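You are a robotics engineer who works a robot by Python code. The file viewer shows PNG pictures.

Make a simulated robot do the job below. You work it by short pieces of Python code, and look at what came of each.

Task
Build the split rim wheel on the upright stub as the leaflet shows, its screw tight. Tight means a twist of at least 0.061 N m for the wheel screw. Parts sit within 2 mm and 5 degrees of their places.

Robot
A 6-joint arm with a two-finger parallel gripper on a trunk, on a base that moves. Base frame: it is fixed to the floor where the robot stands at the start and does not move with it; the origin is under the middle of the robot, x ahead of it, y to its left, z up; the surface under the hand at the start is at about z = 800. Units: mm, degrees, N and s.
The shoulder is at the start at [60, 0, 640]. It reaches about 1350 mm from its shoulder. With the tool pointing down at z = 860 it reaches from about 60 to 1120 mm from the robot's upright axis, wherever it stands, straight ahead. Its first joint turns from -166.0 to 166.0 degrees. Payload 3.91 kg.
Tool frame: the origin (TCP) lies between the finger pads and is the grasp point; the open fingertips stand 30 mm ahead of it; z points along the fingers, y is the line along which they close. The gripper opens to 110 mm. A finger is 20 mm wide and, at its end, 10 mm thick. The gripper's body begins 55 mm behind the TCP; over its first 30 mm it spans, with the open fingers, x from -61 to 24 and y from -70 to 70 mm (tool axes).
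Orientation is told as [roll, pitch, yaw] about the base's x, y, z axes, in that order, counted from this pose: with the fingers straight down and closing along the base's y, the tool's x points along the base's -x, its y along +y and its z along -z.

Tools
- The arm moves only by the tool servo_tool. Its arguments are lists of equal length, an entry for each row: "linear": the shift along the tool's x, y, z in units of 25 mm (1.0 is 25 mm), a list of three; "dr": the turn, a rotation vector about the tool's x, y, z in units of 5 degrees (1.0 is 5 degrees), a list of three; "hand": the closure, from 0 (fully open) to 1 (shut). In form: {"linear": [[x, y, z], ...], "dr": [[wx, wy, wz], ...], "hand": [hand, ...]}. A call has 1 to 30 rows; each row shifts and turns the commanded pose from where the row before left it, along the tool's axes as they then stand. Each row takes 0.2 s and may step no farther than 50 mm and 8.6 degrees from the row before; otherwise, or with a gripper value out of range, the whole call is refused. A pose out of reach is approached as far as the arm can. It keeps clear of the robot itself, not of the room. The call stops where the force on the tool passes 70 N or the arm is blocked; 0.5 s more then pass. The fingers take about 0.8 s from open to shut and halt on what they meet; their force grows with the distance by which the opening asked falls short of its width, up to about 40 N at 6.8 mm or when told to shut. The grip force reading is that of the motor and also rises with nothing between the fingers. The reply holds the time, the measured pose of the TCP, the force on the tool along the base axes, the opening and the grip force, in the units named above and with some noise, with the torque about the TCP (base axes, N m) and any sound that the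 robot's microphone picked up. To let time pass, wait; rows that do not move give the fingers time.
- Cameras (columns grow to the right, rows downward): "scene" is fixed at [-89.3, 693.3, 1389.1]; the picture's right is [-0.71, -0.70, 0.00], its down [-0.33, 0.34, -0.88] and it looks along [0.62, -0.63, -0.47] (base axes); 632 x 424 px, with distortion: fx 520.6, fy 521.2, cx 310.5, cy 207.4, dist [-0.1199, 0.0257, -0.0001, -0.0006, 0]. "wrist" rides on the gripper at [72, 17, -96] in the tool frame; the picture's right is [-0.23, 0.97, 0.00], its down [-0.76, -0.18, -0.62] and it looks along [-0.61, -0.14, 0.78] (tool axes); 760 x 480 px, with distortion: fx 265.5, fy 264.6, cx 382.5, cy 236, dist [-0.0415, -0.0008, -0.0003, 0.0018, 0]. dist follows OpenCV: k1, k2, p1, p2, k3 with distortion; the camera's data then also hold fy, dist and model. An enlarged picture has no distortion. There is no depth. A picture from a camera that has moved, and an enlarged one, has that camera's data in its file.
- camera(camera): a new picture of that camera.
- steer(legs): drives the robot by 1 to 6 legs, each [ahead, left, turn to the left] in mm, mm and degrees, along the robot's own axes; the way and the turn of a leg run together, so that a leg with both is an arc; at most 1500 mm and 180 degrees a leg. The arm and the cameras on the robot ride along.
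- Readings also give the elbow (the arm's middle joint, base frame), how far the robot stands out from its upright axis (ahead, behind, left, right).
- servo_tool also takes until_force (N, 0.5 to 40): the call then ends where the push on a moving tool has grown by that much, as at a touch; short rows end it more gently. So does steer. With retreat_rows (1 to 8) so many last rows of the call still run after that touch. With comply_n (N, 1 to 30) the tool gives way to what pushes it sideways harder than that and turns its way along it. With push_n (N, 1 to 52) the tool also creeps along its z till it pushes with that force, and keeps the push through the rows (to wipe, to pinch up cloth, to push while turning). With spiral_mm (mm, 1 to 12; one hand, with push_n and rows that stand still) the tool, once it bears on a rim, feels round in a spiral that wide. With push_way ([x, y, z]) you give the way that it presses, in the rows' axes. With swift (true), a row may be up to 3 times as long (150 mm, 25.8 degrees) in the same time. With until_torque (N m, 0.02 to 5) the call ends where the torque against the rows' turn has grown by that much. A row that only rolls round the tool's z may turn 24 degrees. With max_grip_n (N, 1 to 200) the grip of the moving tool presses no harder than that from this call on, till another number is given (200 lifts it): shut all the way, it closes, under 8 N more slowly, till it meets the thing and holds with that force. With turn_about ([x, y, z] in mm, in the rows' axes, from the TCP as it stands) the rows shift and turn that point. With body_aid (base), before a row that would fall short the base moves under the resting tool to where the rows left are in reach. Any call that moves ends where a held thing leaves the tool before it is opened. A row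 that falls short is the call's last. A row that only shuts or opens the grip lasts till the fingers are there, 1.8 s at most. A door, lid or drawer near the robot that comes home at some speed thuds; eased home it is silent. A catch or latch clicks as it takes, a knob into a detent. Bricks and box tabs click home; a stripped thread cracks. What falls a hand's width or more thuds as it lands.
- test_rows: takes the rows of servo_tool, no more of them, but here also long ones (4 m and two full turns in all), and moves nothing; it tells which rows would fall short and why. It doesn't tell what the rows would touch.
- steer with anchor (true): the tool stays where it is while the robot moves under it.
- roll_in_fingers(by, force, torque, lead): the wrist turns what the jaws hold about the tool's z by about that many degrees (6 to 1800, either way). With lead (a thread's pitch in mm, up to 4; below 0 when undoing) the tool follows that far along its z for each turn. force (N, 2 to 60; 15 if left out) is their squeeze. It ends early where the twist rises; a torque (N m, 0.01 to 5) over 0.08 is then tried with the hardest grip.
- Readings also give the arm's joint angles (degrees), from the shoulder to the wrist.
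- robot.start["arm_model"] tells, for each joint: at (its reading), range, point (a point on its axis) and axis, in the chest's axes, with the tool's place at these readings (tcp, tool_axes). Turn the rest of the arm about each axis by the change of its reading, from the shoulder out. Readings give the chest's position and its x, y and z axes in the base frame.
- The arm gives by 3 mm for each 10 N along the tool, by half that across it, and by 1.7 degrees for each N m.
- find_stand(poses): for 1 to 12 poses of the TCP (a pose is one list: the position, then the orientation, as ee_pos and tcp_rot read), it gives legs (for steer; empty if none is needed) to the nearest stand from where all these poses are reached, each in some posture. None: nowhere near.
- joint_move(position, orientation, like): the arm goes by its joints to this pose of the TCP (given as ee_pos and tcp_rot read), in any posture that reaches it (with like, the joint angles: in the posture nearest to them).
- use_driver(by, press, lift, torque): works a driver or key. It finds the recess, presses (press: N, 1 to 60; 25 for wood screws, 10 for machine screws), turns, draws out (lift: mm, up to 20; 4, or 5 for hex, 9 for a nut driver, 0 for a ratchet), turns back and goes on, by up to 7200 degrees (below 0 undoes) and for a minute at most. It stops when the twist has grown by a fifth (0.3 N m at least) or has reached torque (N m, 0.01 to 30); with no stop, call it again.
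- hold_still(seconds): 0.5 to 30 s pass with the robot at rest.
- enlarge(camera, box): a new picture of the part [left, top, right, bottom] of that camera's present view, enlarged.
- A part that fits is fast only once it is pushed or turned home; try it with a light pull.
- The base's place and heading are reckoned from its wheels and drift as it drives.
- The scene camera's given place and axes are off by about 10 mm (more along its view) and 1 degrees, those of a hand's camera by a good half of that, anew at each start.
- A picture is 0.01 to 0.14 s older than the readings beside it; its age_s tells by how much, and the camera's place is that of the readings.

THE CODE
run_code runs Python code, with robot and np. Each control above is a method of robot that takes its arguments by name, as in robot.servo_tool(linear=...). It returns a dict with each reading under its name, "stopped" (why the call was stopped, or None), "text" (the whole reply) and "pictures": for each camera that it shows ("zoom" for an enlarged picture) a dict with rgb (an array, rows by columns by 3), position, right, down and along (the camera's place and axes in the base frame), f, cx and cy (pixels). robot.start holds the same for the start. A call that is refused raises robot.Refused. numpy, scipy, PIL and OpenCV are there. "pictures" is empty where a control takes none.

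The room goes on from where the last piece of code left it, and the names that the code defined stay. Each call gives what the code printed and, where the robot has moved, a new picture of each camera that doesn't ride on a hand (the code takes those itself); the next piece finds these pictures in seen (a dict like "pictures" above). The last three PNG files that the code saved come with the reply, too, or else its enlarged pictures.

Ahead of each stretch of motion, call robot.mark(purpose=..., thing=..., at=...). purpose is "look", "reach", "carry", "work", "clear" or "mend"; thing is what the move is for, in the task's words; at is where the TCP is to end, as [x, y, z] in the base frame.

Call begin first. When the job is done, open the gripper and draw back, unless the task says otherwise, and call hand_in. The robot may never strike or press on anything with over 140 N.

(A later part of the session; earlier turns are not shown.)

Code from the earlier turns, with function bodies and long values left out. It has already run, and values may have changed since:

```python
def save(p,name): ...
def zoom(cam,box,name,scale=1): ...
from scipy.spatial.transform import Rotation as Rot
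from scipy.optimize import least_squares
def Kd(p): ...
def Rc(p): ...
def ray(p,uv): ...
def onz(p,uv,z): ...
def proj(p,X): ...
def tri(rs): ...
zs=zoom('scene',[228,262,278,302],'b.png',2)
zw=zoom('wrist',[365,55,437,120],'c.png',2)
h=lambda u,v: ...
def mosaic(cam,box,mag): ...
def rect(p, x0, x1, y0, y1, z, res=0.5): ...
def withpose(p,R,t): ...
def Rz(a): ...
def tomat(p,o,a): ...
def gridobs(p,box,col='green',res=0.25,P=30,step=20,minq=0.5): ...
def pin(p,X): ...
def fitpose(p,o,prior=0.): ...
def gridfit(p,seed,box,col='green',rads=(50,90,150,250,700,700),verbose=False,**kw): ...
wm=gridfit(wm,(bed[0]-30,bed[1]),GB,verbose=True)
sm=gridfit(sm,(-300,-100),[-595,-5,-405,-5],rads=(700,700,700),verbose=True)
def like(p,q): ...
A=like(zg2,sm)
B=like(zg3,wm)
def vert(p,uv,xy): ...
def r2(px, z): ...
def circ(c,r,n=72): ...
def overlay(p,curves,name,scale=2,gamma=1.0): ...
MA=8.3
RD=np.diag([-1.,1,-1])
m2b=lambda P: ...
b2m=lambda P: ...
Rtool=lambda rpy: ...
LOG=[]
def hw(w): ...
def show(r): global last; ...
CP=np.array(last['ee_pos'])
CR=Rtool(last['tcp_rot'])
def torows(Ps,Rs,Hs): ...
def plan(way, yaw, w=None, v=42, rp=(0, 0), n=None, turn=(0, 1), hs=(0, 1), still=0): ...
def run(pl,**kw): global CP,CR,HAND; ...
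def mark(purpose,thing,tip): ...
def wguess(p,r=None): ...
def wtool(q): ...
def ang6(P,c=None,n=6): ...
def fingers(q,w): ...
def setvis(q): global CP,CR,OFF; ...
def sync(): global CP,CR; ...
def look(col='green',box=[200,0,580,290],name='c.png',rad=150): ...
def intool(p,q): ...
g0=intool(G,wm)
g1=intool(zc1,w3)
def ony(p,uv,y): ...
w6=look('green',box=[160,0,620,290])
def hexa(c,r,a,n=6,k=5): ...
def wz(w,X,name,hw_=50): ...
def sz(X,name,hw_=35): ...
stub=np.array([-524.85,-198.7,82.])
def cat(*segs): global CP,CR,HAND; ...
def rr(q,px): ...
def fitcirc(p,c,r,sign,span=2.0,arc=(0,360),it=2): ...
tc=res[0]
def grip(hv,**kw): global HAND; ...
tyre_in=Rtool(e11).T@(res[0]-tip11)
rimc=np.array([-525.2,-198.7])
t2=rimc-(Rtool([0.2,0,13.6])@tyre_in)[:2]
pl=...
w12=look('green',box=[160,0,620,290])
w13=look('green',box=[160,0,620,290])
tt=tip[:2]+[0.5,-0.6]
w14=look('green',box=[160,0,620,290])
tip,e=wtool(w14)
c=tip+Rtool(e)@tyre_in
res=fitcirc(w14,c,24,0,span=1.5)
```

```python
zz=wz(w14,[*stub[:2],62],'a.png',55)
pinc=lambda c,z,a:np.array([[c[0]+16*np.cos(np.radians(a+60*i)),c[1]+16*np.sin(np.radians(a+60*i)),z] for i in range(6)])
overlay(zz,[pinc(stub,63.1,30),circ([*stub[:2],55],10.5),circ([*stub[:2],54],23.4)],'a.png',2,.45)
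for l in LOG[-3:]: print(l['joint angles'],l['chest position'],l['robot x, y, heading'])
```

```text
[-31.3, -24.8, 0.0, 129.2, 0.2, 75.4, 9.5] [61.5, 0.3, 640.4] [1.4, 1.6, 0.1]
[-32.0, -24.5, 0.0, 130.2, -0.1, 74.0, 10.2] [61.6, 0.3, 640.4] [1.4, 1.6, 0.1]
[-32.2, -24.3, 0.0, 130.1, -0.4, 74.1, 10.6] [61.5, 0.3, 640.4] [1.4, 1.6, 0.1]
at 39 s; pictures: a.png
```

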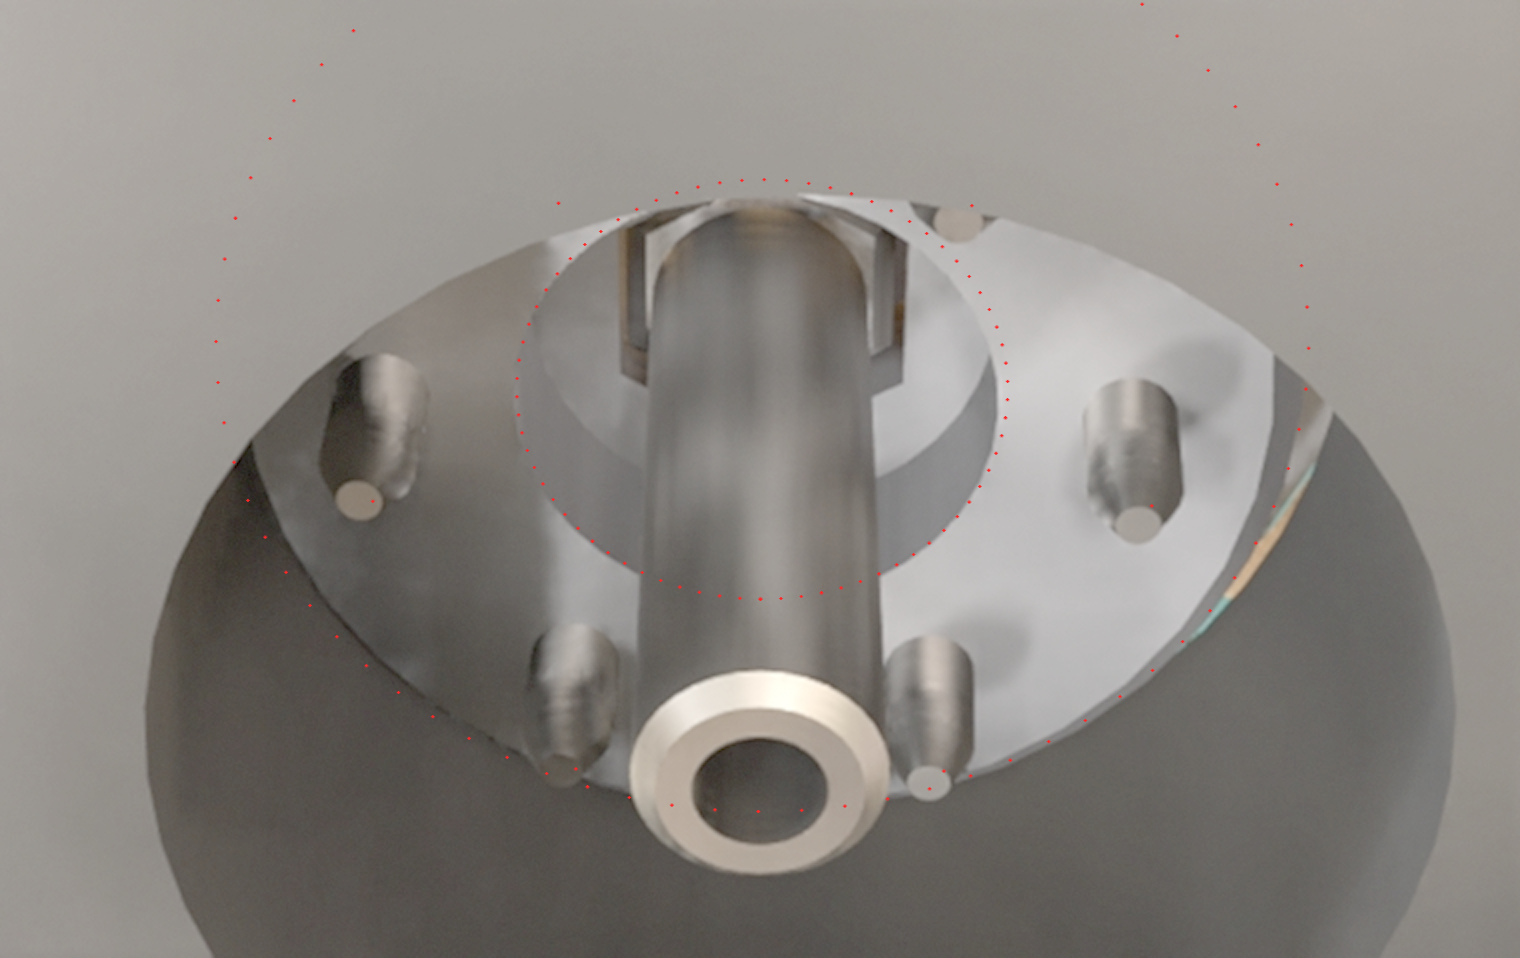

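```python
tt=tip[:2]+[0.2,-1.6]
run(cat(dict(way=[(*tt,59.3)],yaw=13.5,n=2,rp=(-0.1,0),still=1),dict(way=[(*tt,46.5)],yaw=13.5,v=2.2,rp=(-0.1,0))),until_force=10)
w14=look('green',box=[160,0,620,290])
tip,e=wtool(w14); c=tip+Rtool(e)@tyre_in; res=fitcirc(w14,c,24,0,span=1.5); print(c,res)
zz=wz(w14,[*stub[:2],66],'a.png',55)
overlay(zz,[pinc(stub,63.1,30),circ([*stub[:2],55],10.5),circ([*stub[:2],54],23.4)],'a.png',2,.45)
```

```text
t 41.7 tip(mat) [-526.72 -198.96   48.61] rot [ 0.3 -0.1 13.4] F [-2.0, -0.8, 8.2] T [-0.05, 0.13, -0.04] w 94.4 27.6 stop None
    joints allow a turn about the tool's z of: [160.0, -180.0]
grid 138 0.042
seen tip [-525.86 -199.5    49.75] rot [ 0.33 -0.11 13.42] off [ 0.84 -0.73  1.13]
[-524.56 -199.12   72.5 ] (array([-524.6 , -199.13,   72.5 ]), np.float64(24.11), 0.049)
at 42 s; pictures: scene, c.png, a.png
```

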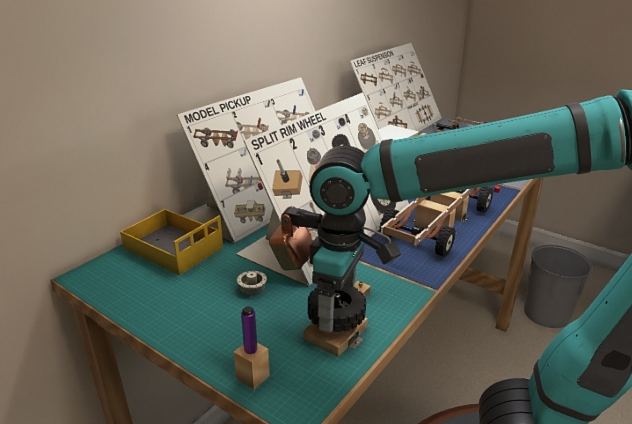

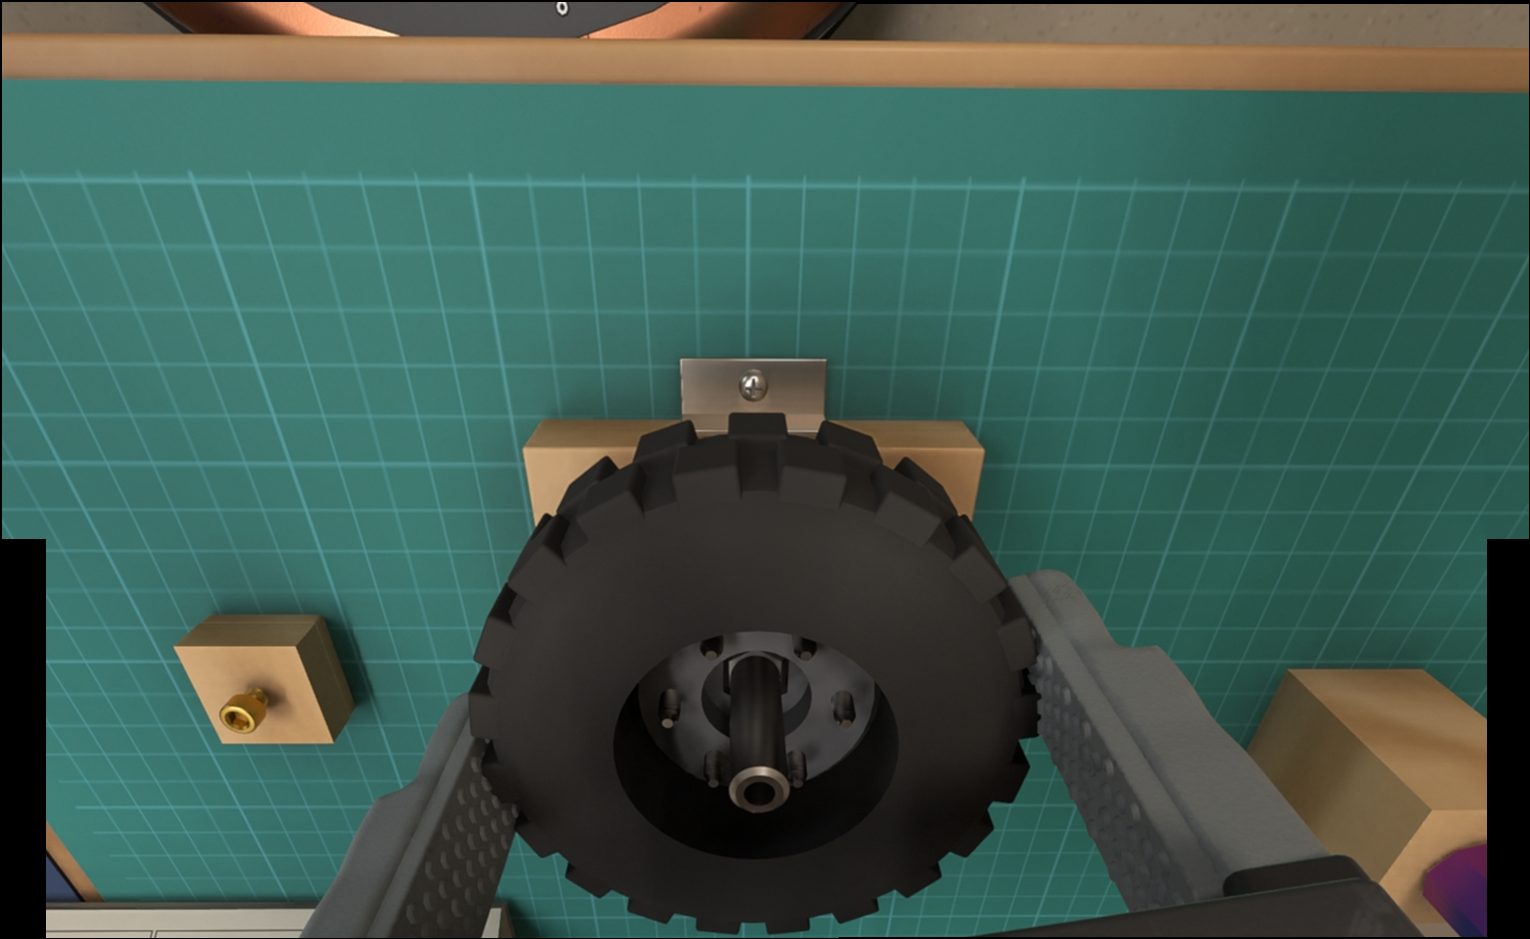

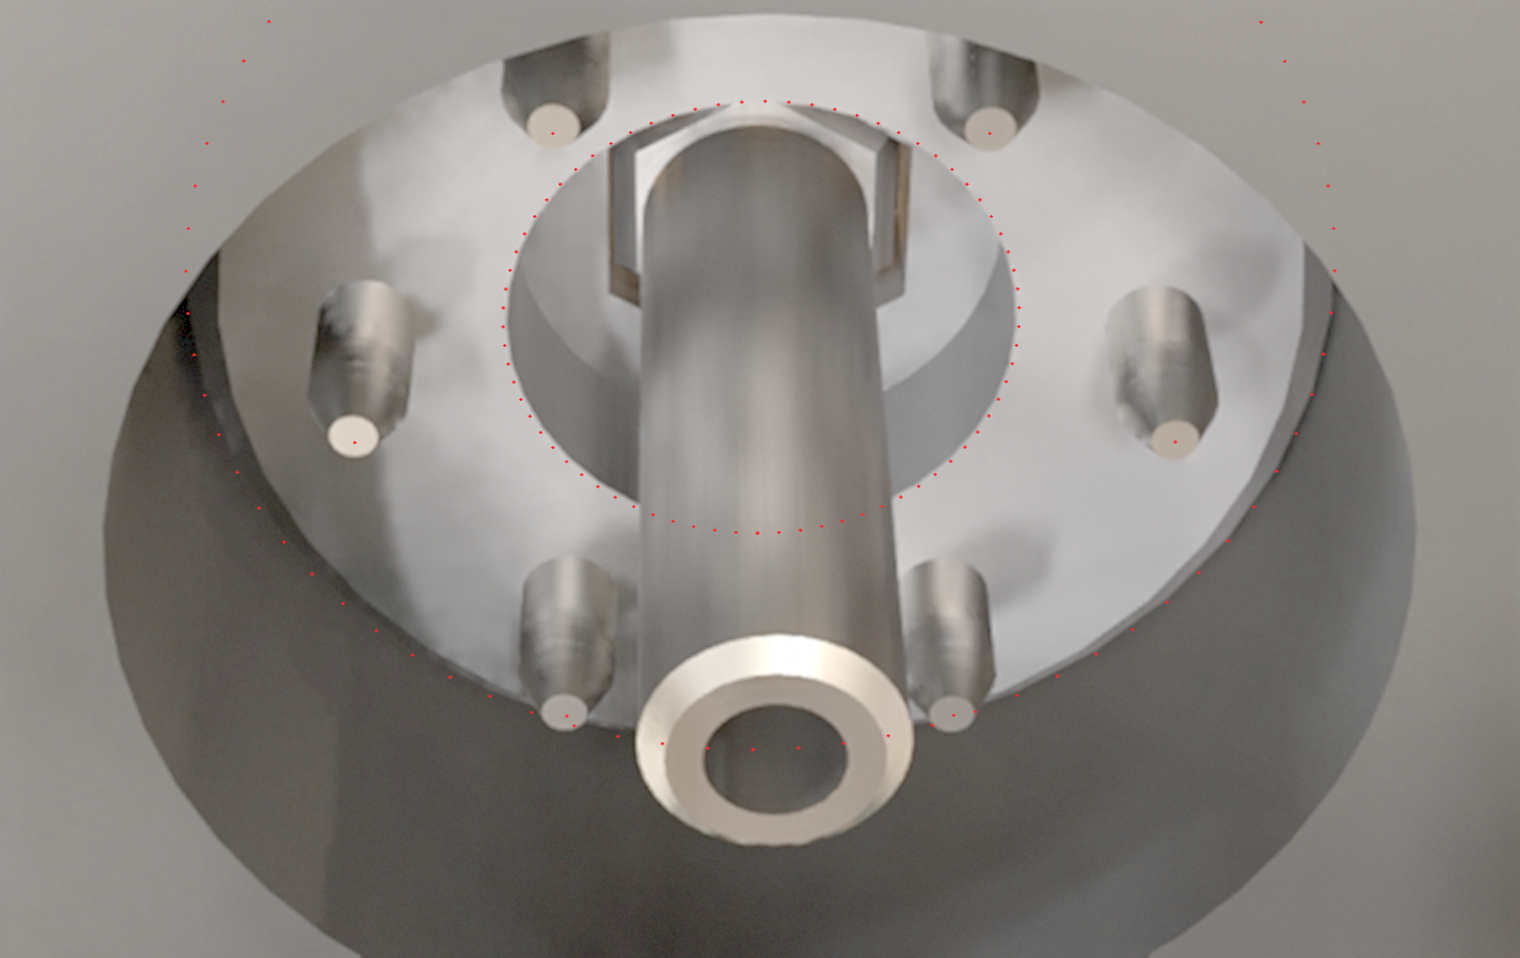

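```python
def onx(p,uv,x):
    o,v=ray(p,h(*uv)); return o+v*(x-o[0])/v[0]
print('rail',onx(g1,(658,530),-24),onx(g1,(912,392),-24))
o,v=ray(g0,h(540,45)); print('wrist cap',tri([(o,v),(np.array([0,0,235.]),np.array([-.312,.95,0]))]))
ax=np.array([-.312,.95,0]); cpt=tri([(o,v),(np.array([0,0,235.]),ax)])[0]
o,v=ray(g0,h(565,183)); X=o+v*((35-o@ax)/(v@ax)); print('low edge',X)
print('leaflet top corner',tri([ray(A,h(583,345)),ray(B,h(636,908))]))
print('leaflet foot',onz(w6,(655,786),2))
ZS=like(zs,sm); ZW=like(zw,wm)
print('bolt',tri([ray(ZS,h(658,196)),ray(ZW,h(578,761))]),tri([ray(ZS,h(658,196)),ray(ZW,h(488,633))]))
oc=np.array([-324.3,-211.6,0])
overlay(ZS,[circ(oc+[0,0,20.3],28),circ(oc+[0,0,30.6],9.5),circ(oc,23.3),circ(oc+[0,0,20.3],20.4)],'a.png')
```

```text
rail [-24.    55.85 105.01] [-24.   -52.54 105.3 ]
wrist cap (array([-14.28,  43.06, 234.42]), [np.float64(0.5969423474206397), np.float64(0.5968538411246409)])
low edge [ -9.47  33.73 193.48]
leaflet top corner (array([-259.37, -278.67,  264.07]), [np.float64(0.11886578820646167), np.float64(0.11886578820639564)])
leaflet foot [-407.72 -278.27    2.  ]
bolt (array([-311.45, -232.63,   21.4 ]), [np.float64(0.11278280892125034), np.float64(0.11278280892117318)]) (array([-319.7 , -232.37,   24.61]), [np.float64(5.713528987564096), np.float64(5.713528987564151)])
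at 42 s; pictures: a.png
```

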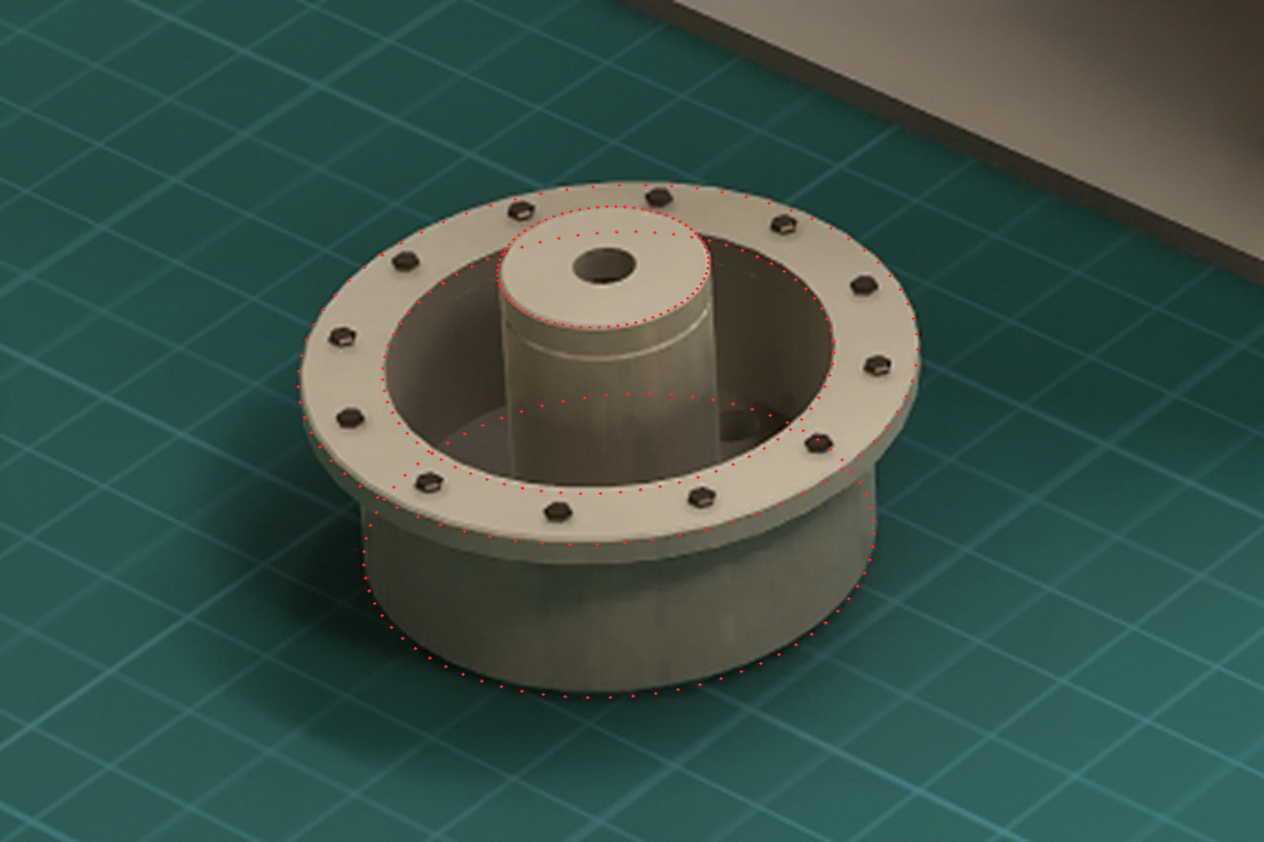

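```python
CP=CP-[0,0,3.0]
mark('clear','tyre',(*tip[:2],50))
run(plan([(*tip[:2],50)],13.4,w=110,n=2,hs=(0,.01),rp=(.15,0)))
mark('reach','outer rim half',(oc[0],oc[1],22.5))
pl=plan([(*tip[:2],118),(oc[0]-15,oc[1]+8,112),(oc[0],oc[1],44)],60,w=36,v=36,hs=(0.22,.55),turn=(.15,.8))
print(np.c_[np.array([b2m(p)-[0,0,30] for p in pl[0]]),110*(1-pl[2])])
run(pl)
w15=look('green',box=[160,0,620,290])
zt2=sz([*stub[:2],60],'b.png',50)
z15=wz(w15,oc+[0,0,18],'a.png',75)
```

```text
t 42.5 tip(mat) [-524.55 -198.67   48.31] rot [ 0.2  0.1 13.6] F [-0.2, 0.1, 0.1] T [0.03, 0.02, 0.03] w 110.0 0.0 stop None
    joints allow a turn about the tool's z of: [160.0, -180.0]
[[-525.72 -199.51   55.03  110.  ]
 [-523.47 -199.56   69.95  110.  ]
 [-511.86 -199.81   92.02  110.  ]
 [-486.77 -200.36  108.29   97.04]
 [-457.28 -201.01  114.41   72.13]
 [-427.09 -201.68  114.76   47.21]
 [-397.17 -202.66  110.94   36.  ]
 [-368.65 -204.28  101.32   36.  ]
 [-344.44 -206.72   83.69   36.  ]
 [-330.57 -209.33   62.97   36.  ]
 [-325.49 -211.03   48.86   36.  ]
 [-324.3  -211.6    44.     36.  ]]
t 45.5 tip(mat) [-324.93 -206.06   44.31] rot [ 0.1  0.1 60.3] F [-0.3, 0.3, -0.5] T [-0.01, 0.01, -0.06] w 35.8 0.1 stop None
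    joints allow a turn about the tool's z of: [220.0, -120.0]
grid 314 0.058
seen tip [-324.89 -206.79   44.83] rot [ 0.24  0.21 60.29] off [ 0.21 -0.69  0.52]
at 46 s; pictures: scene, c.png, b.png, a.png
```

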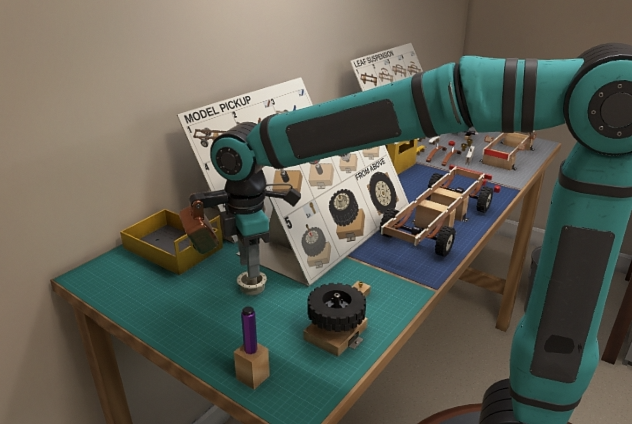

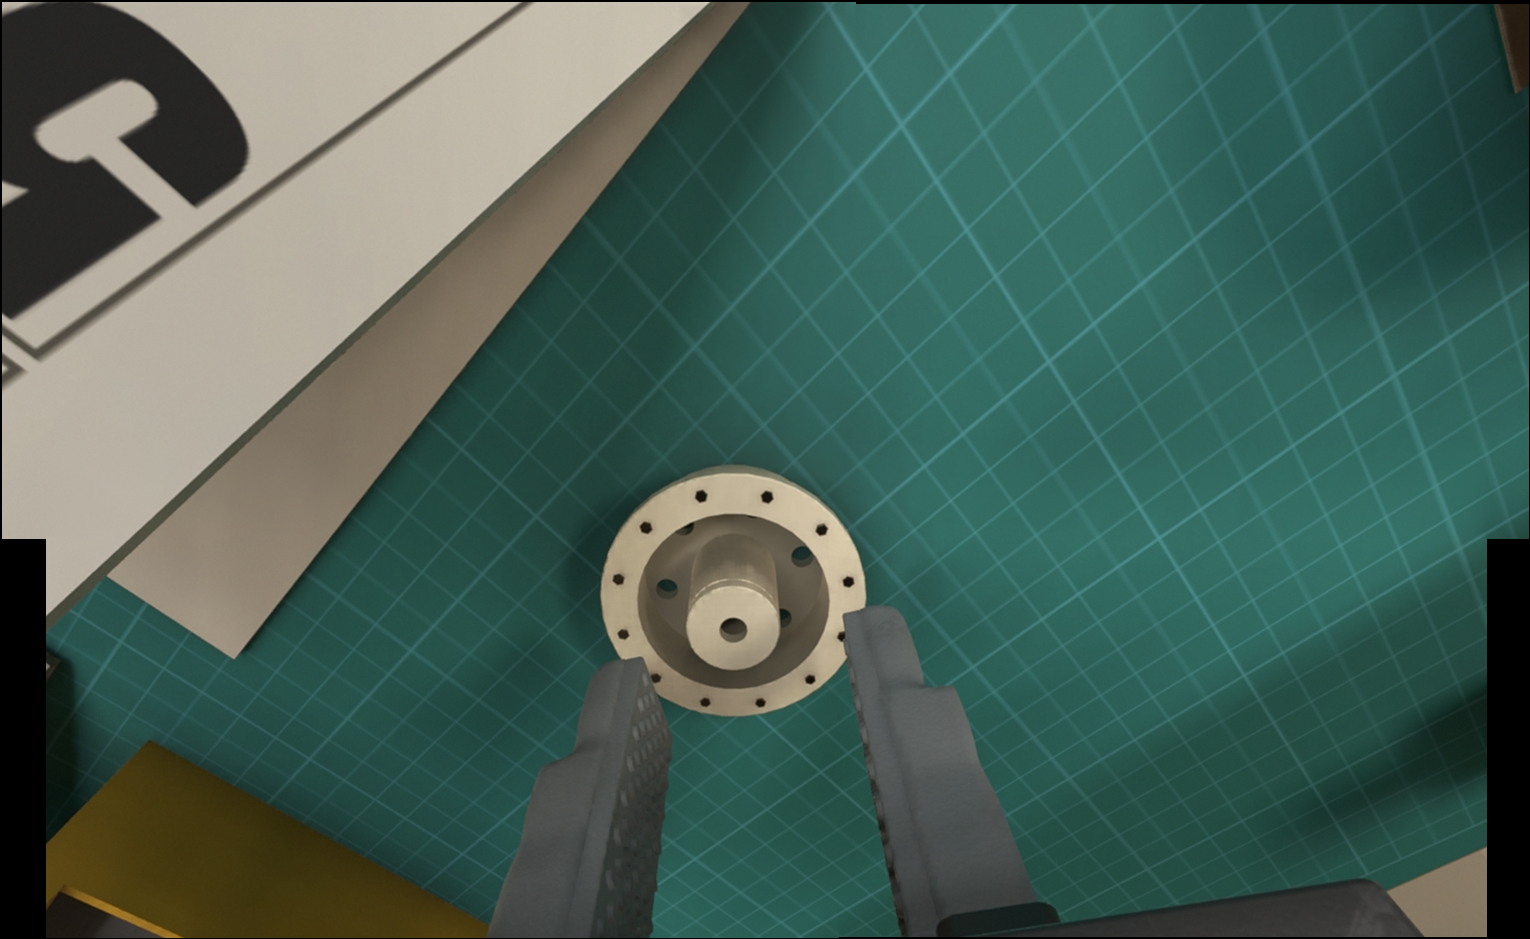

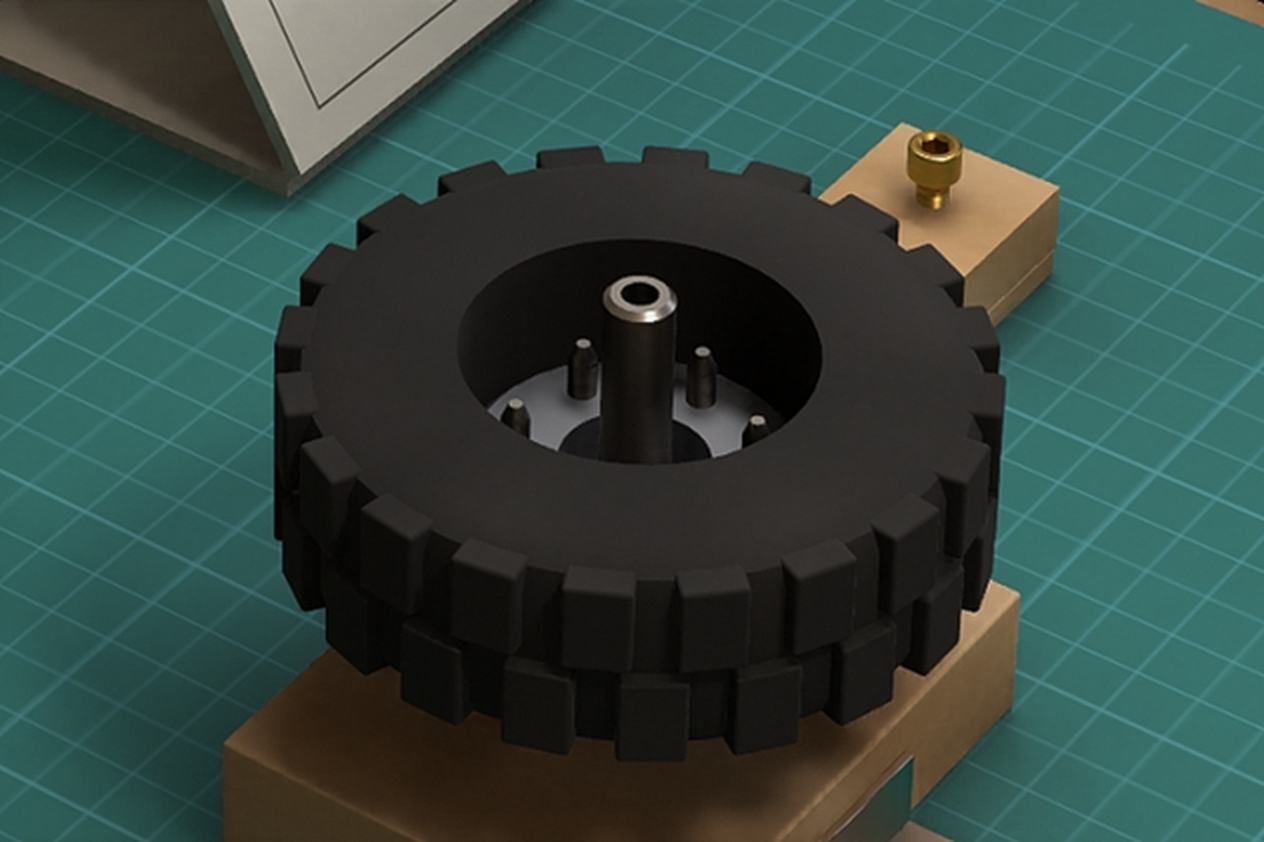

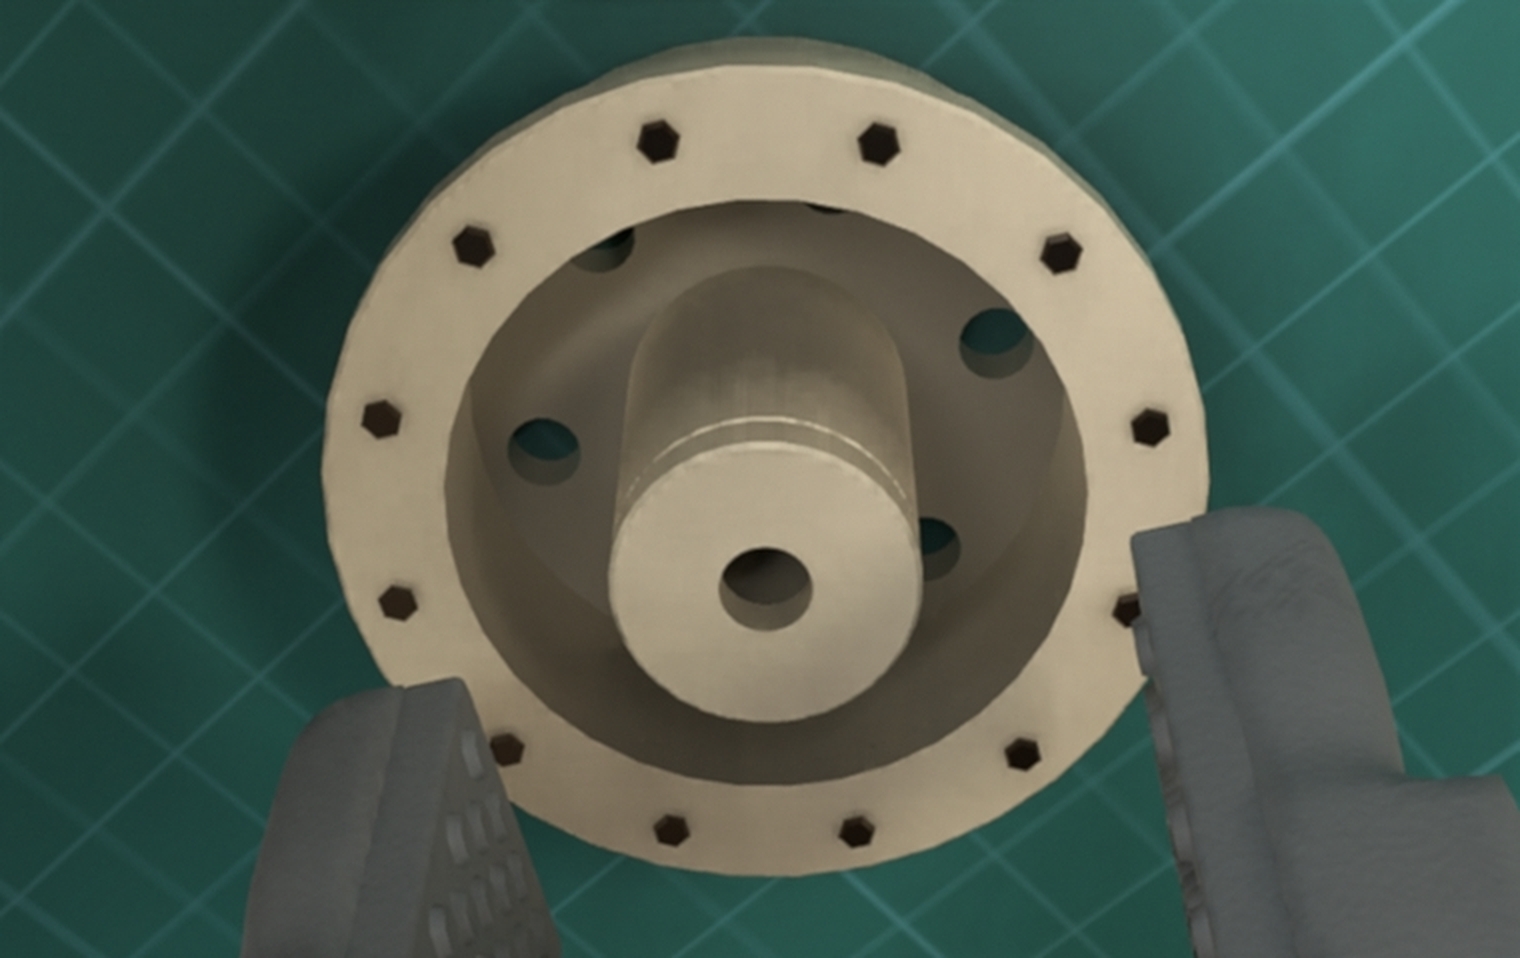

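```python
print('tyre',fitcirc(zt2,[*stub[:2],72.5],24,1))
P=np.array([onz(zt2,h(*u),63.0) for u in ((516,404),(584,343),(703,351),(757,420))]); print('pins',ang6(P,stub),P-stub)
print(tri([ray(ZS,h(604,265)),ray(ZW,h(765,527)),ray(z15,h(765.5,589))]))
run(plan([(oc[0],oc[1]+.5,36),(oc[0],oc[1]+.5,22.2)],60,w=30,v=5),until_force=5)
w16=look('green',box=[160,0,620,290])
```

```text
tyre (array([-524.6 , -199.32,   72.5 ]), np.float64(23.98), 0.045)
pins (array([-524.85, -198.7 ,   82.  ]), np.float64(15.82352476192833), np.float64(-29.976742521096728)) [[ 13.4    8.41 -19.  ]
 [ 13.53  -7.79 -19.  ]
 [ -0.25 -15.83 -19.  ]
 [-14.05  -7.73 -19.  ]]
(array([-324.37, -211.54,   30.85]), [np.float64(0.13873535886706787), np.float64(0.10642570400207975), np.float64(0.08715999547503804)])
t 47.5 tip(mat) [-322.52 -213.79   19.21] rot [ 0.1 -0.2 59.8] F [-0.2, -0.1, 0.3] T [0.02, -0.04, -0.01] w 30.1 0.3 stop None
    joints allow a turn about the tool's z of: [220.0, -120.0]
grid 237 0.061
seen tip [-323.08 -212.95   21.41] rot [ 0.15 -0.19 59.78] off [-0.55  0.72  2.2 ]
at 48 s; pictures: scene, c.png
```

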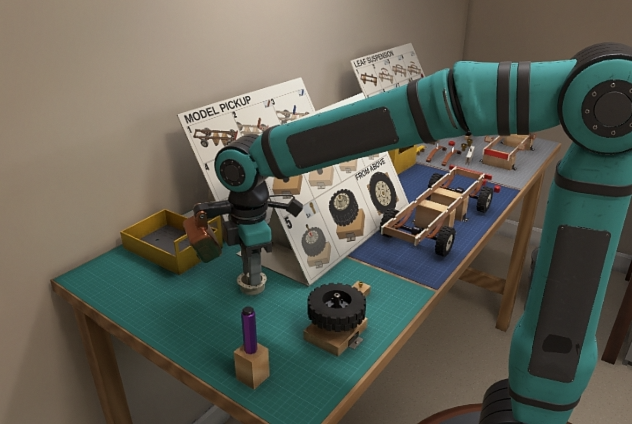

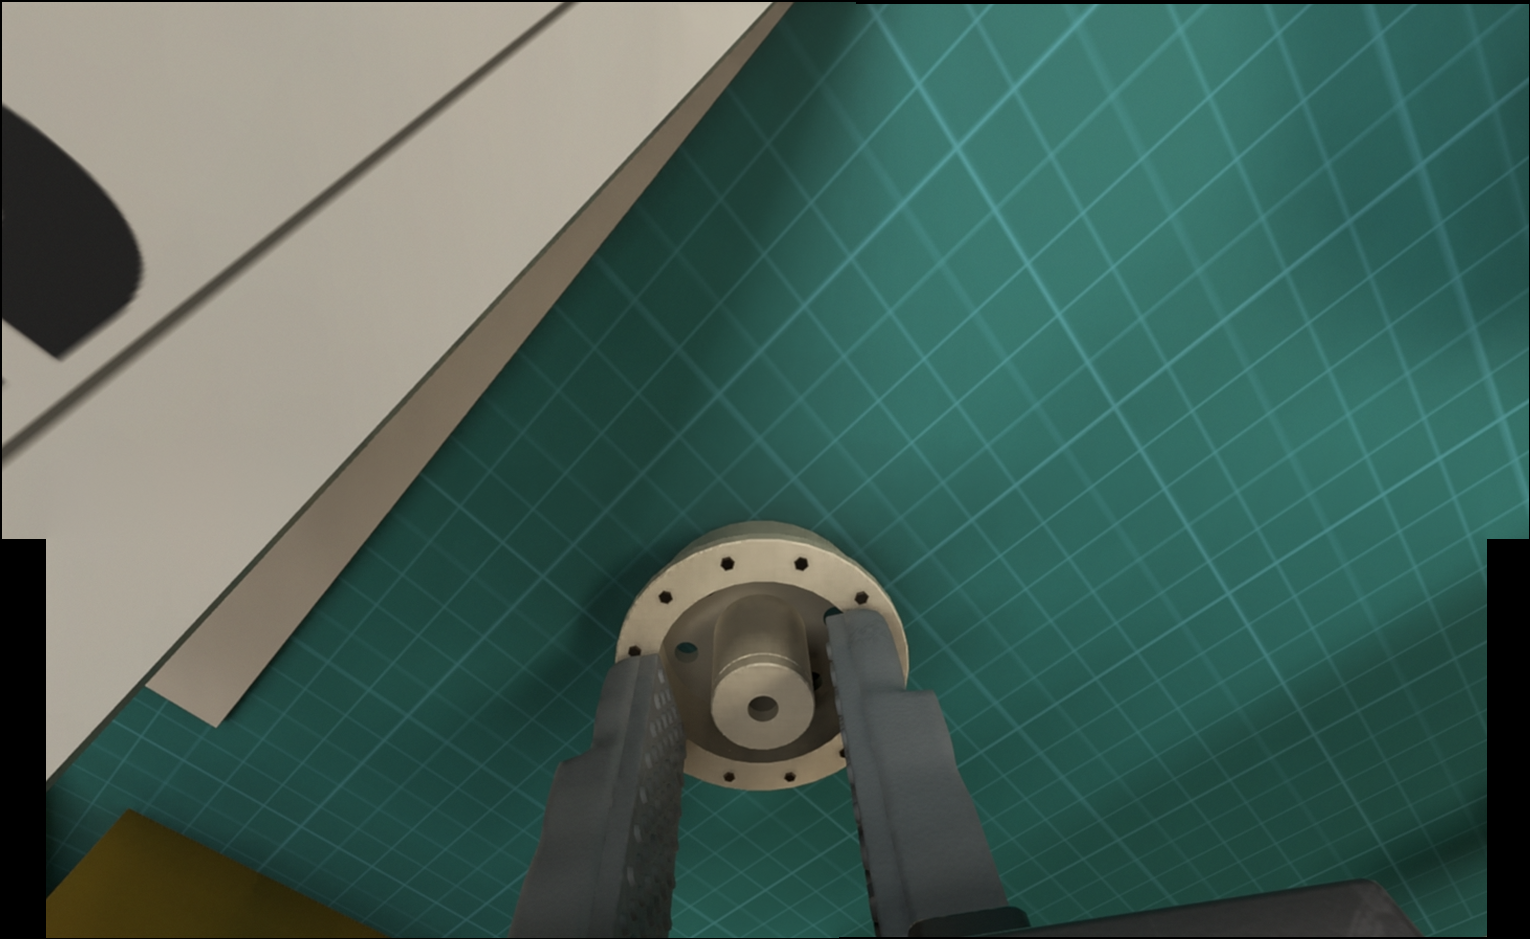

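```python
tip,e=wtool(w16)
run(plan([tip+[-.7,.8,.4]],e[2],w=0,n=1,hs=(0,.01),rp=(e[0],e[1]),still=4),max_grip_n=35)
w17=look('green',box=[160,0,620,290])
z17=like(zoom('wrist',[325,150,445,260],'a.png',2),w17)
print(fitcirc(z17,oc+[0,0,30.7],9.5,-1),fitcirc(z17,oc+[0,0,20.4],28,-1))
```

```text
t 48.7 tip(mat) [-325.12 -212.91   21.11] rot [ 0.  -0.5 59.8] F [-0.2, 0.5, -0.3] T [0.01, -0.01, 0.0] w 18.1 32.1 stop None
    mean force: [-0.09, -0.02, 0.32]
    joints allow a turn about the tool's z of: [220.0, -120.0]
grid 253 0.063
seen tip [-324.76 -211.63   21.93] rot [ 0.04 -0.43 59.78] off [0.26 1.07 0.82]
(array([-324.76, -211.24,   30.7 ]), np.float64(9.55), 0.041) (array([-324.48, -210.96,   20.4 ]), np.float64(28.21), 0.073)
at 49 s; pictures: scene, c.png, a.png
```

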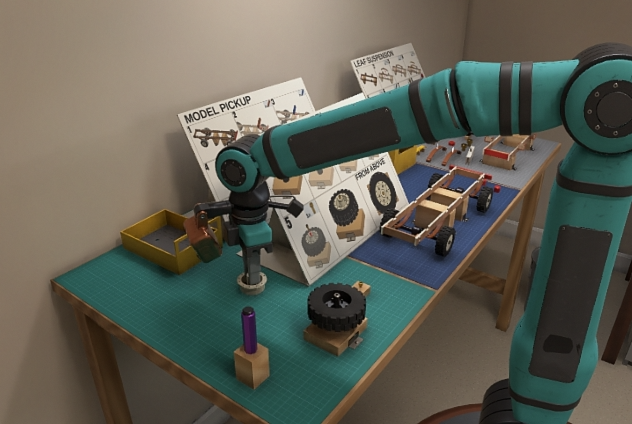

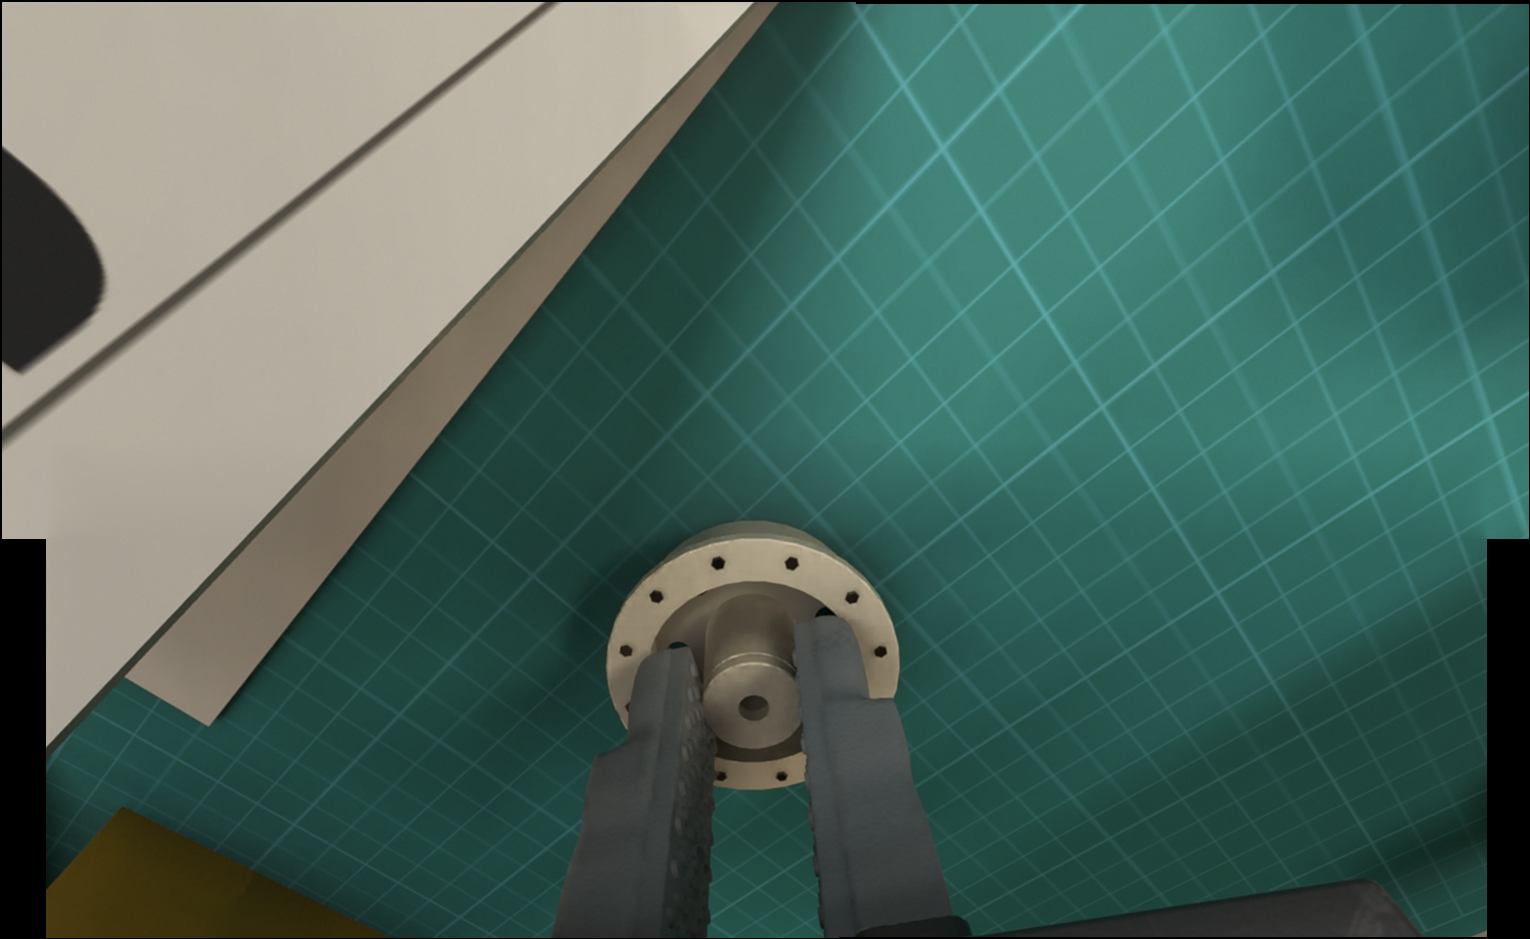

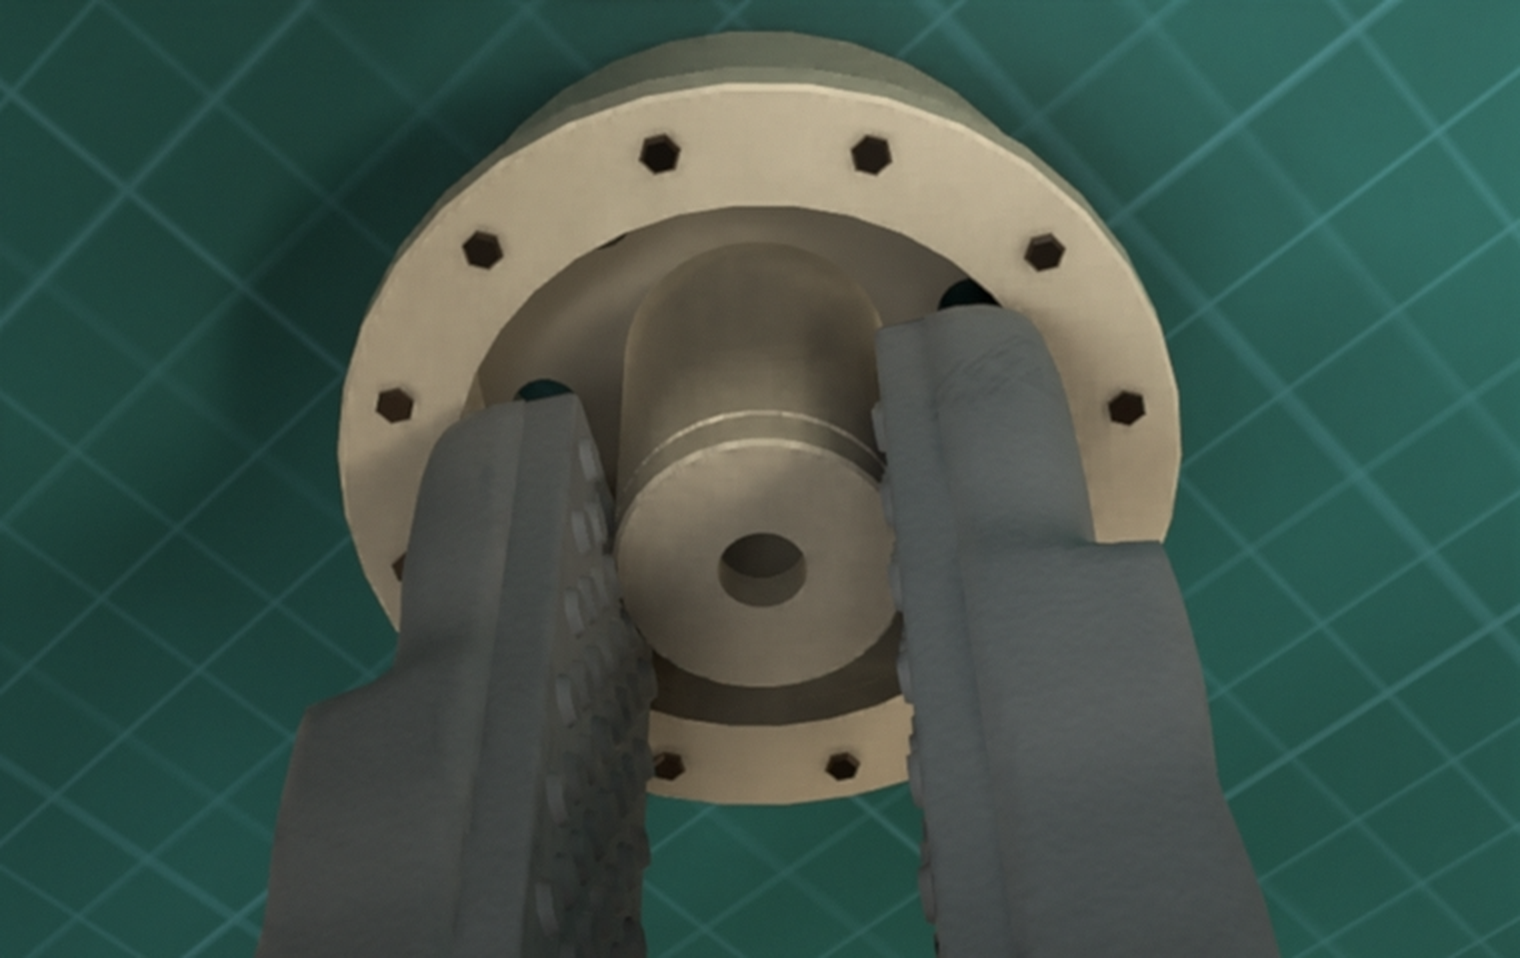

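```python
bu=((660,155),(872,156),(1045,253),(1127,409),(843,768),(483,250),(395,406))
def blob(p,u,r=14):
    g=np.asarray(p['rgb'],float).sum(2); u=np.array(h(*u))
    for _ in range(3):
        x,y=int(round(u[0])),int(round(u[1])); G=g[y-r:y+r+1,x-r:x+r+1]; m=G<(np.percentile(G,5)*.7+np.percentile(G,85)*.3); yy,xx=np.nonzero(m); u=np.array([xx.mean()+x-r,yy.mean()+y-r])
    return u
def rimpose(p,bu,hub,w,c0,a0):
    U=[blob(p,u) for u in bu]; P=np.array([onz(p,u,c0[2]+21.4) for u in U])-c0; k=np.round((np.degrees(np.arctan2(P[:,1],P[:,0]))-a0)/30)
    M=np.r_[np.c_[RB*np.cos(np.radians(30*k)),RB*np.sin(np.radians(30*k)),np.full(len(k),21.4)],[[0,0,30.7]]]; U=np.r_[U,[h(*hub)]]
    s=least_squares(lambda x:(proj(p,Rot.from_euler('xyz',x[3:],degrees=True).apply(M)+x[:3])-U).ravel(),np.r_[c0,0,0,a0]); return s.x,np.abs(s.fun).max()
b0u=((811,160),(954,231),(1039,376),(1045,548),(977,702),(855,800),(711,821),(578,761),(488,633),(468,464),(526,299),(652,185))
c_,RB,a_=ang6(np.array([onz(ZW,blob(ZW,u),21.4) for u in b0u]),n=12); print(c_,RB,a_)
x17,e=rimpose(z17,bu,(763,569.5),w17,oc,1.4); print(x17,e)
tip,e17=wtool(w17); Rr=Rot.from_euler('xyz',x17[3:],degrees=True).as_matrix()
rim_in=Rtool(e17).T@(x17[:3]-tip); rimR_in=Rtool(e17).T@Rr; print(rim_in)
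eT=Rot.from_matrix(rimR_in.T@RD).as_euler('xyz',degrees=True); print(eT)
t3=(np.array([*stub[:2],55])-Rtool(eT)@rim_in); print(t3)
```

```text
[-324.23 -211.58   21.4 ] 24.631099578874494 1.3713327495573102
[-324.51 -211.18    0.2     0.12   -0.48    1.16] 0.46806207119965393
[-0.35 -0.01 21.73]
[ 0.38 -0.08 58.62]
[-524.93 -199.1    76.73]
at 49 s; pictures: none, as the robot has not moved
```

```python
mark('carry','outer rim half',t3)
RP=(0.3,-0.1)
pl=plan([(oc[0]-3,oc[1]+3,125),(t3[0]+5,t3[1],140),(t3[0],t3[1],113)],58.6,v=38,rp=RP)
print(np.array([b2m(p)-[0,0,30] for p in pl[0]]))
run(pl)
OFF=Rz(MA)@np.array([0,-1.2,0.8])
w18=look('green',box=[160,0,620,290])
z18=like(zoom('wrist',[325,150,445,260],'a.png',2),w18)
tip,e=wtool(w18); c=tip+Rtool(e)@rim_in; print(c,rimpose(z18,bu,(763,569.5),w18,c,0))
zz=sz([*stub[:2],90],'b.png',45); overlay(zz,[circ(c,23.3),circ(c+[0,0,20.4],28)],'b.png')
```

```text
[[-325.07 -211.65   27.67]
 [-326.72 -211.05   44.81]
 [-333.75 -209.88   72.58]
 [-351.46 -208.17  101.87]
 [-379.21 -206.26  121.84]
 [-412.21 -204.42  131.23]
 [-446.53 -202.72  133.85]
 [-480.95 -201.05  133.44]
 [-509.06 -199.73  128.13]
 [-522.85 -199.15  118.32]
 [-524.93 -199.1   113.  ]]
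t 51.5 tip(mat) [-522.93 -200.02  113.11] rot [ 0.1  0.1 58.8] F [-0.3, -0.1, -0.6] T [-0.01, 0.0, 0.0] w 18.1 31.5 stop None
    joints allow a turn about the tool's z of: [200.0, -130.0]
grid 280 0.043
seen tip [-524.58 -201.63  113.41] rot [ 0.09  0.29 58.86] off [-1.53 -1.5   0.3 ]
[-524.48 -201.41   91.68] (array([-524.5 , -201.38,   91.6 ,   -0.52,    0.06,    0.25]), np.float64(0.4198857208253344))
at 51 s; pictures: scene, c.png, a.png, b.png
```

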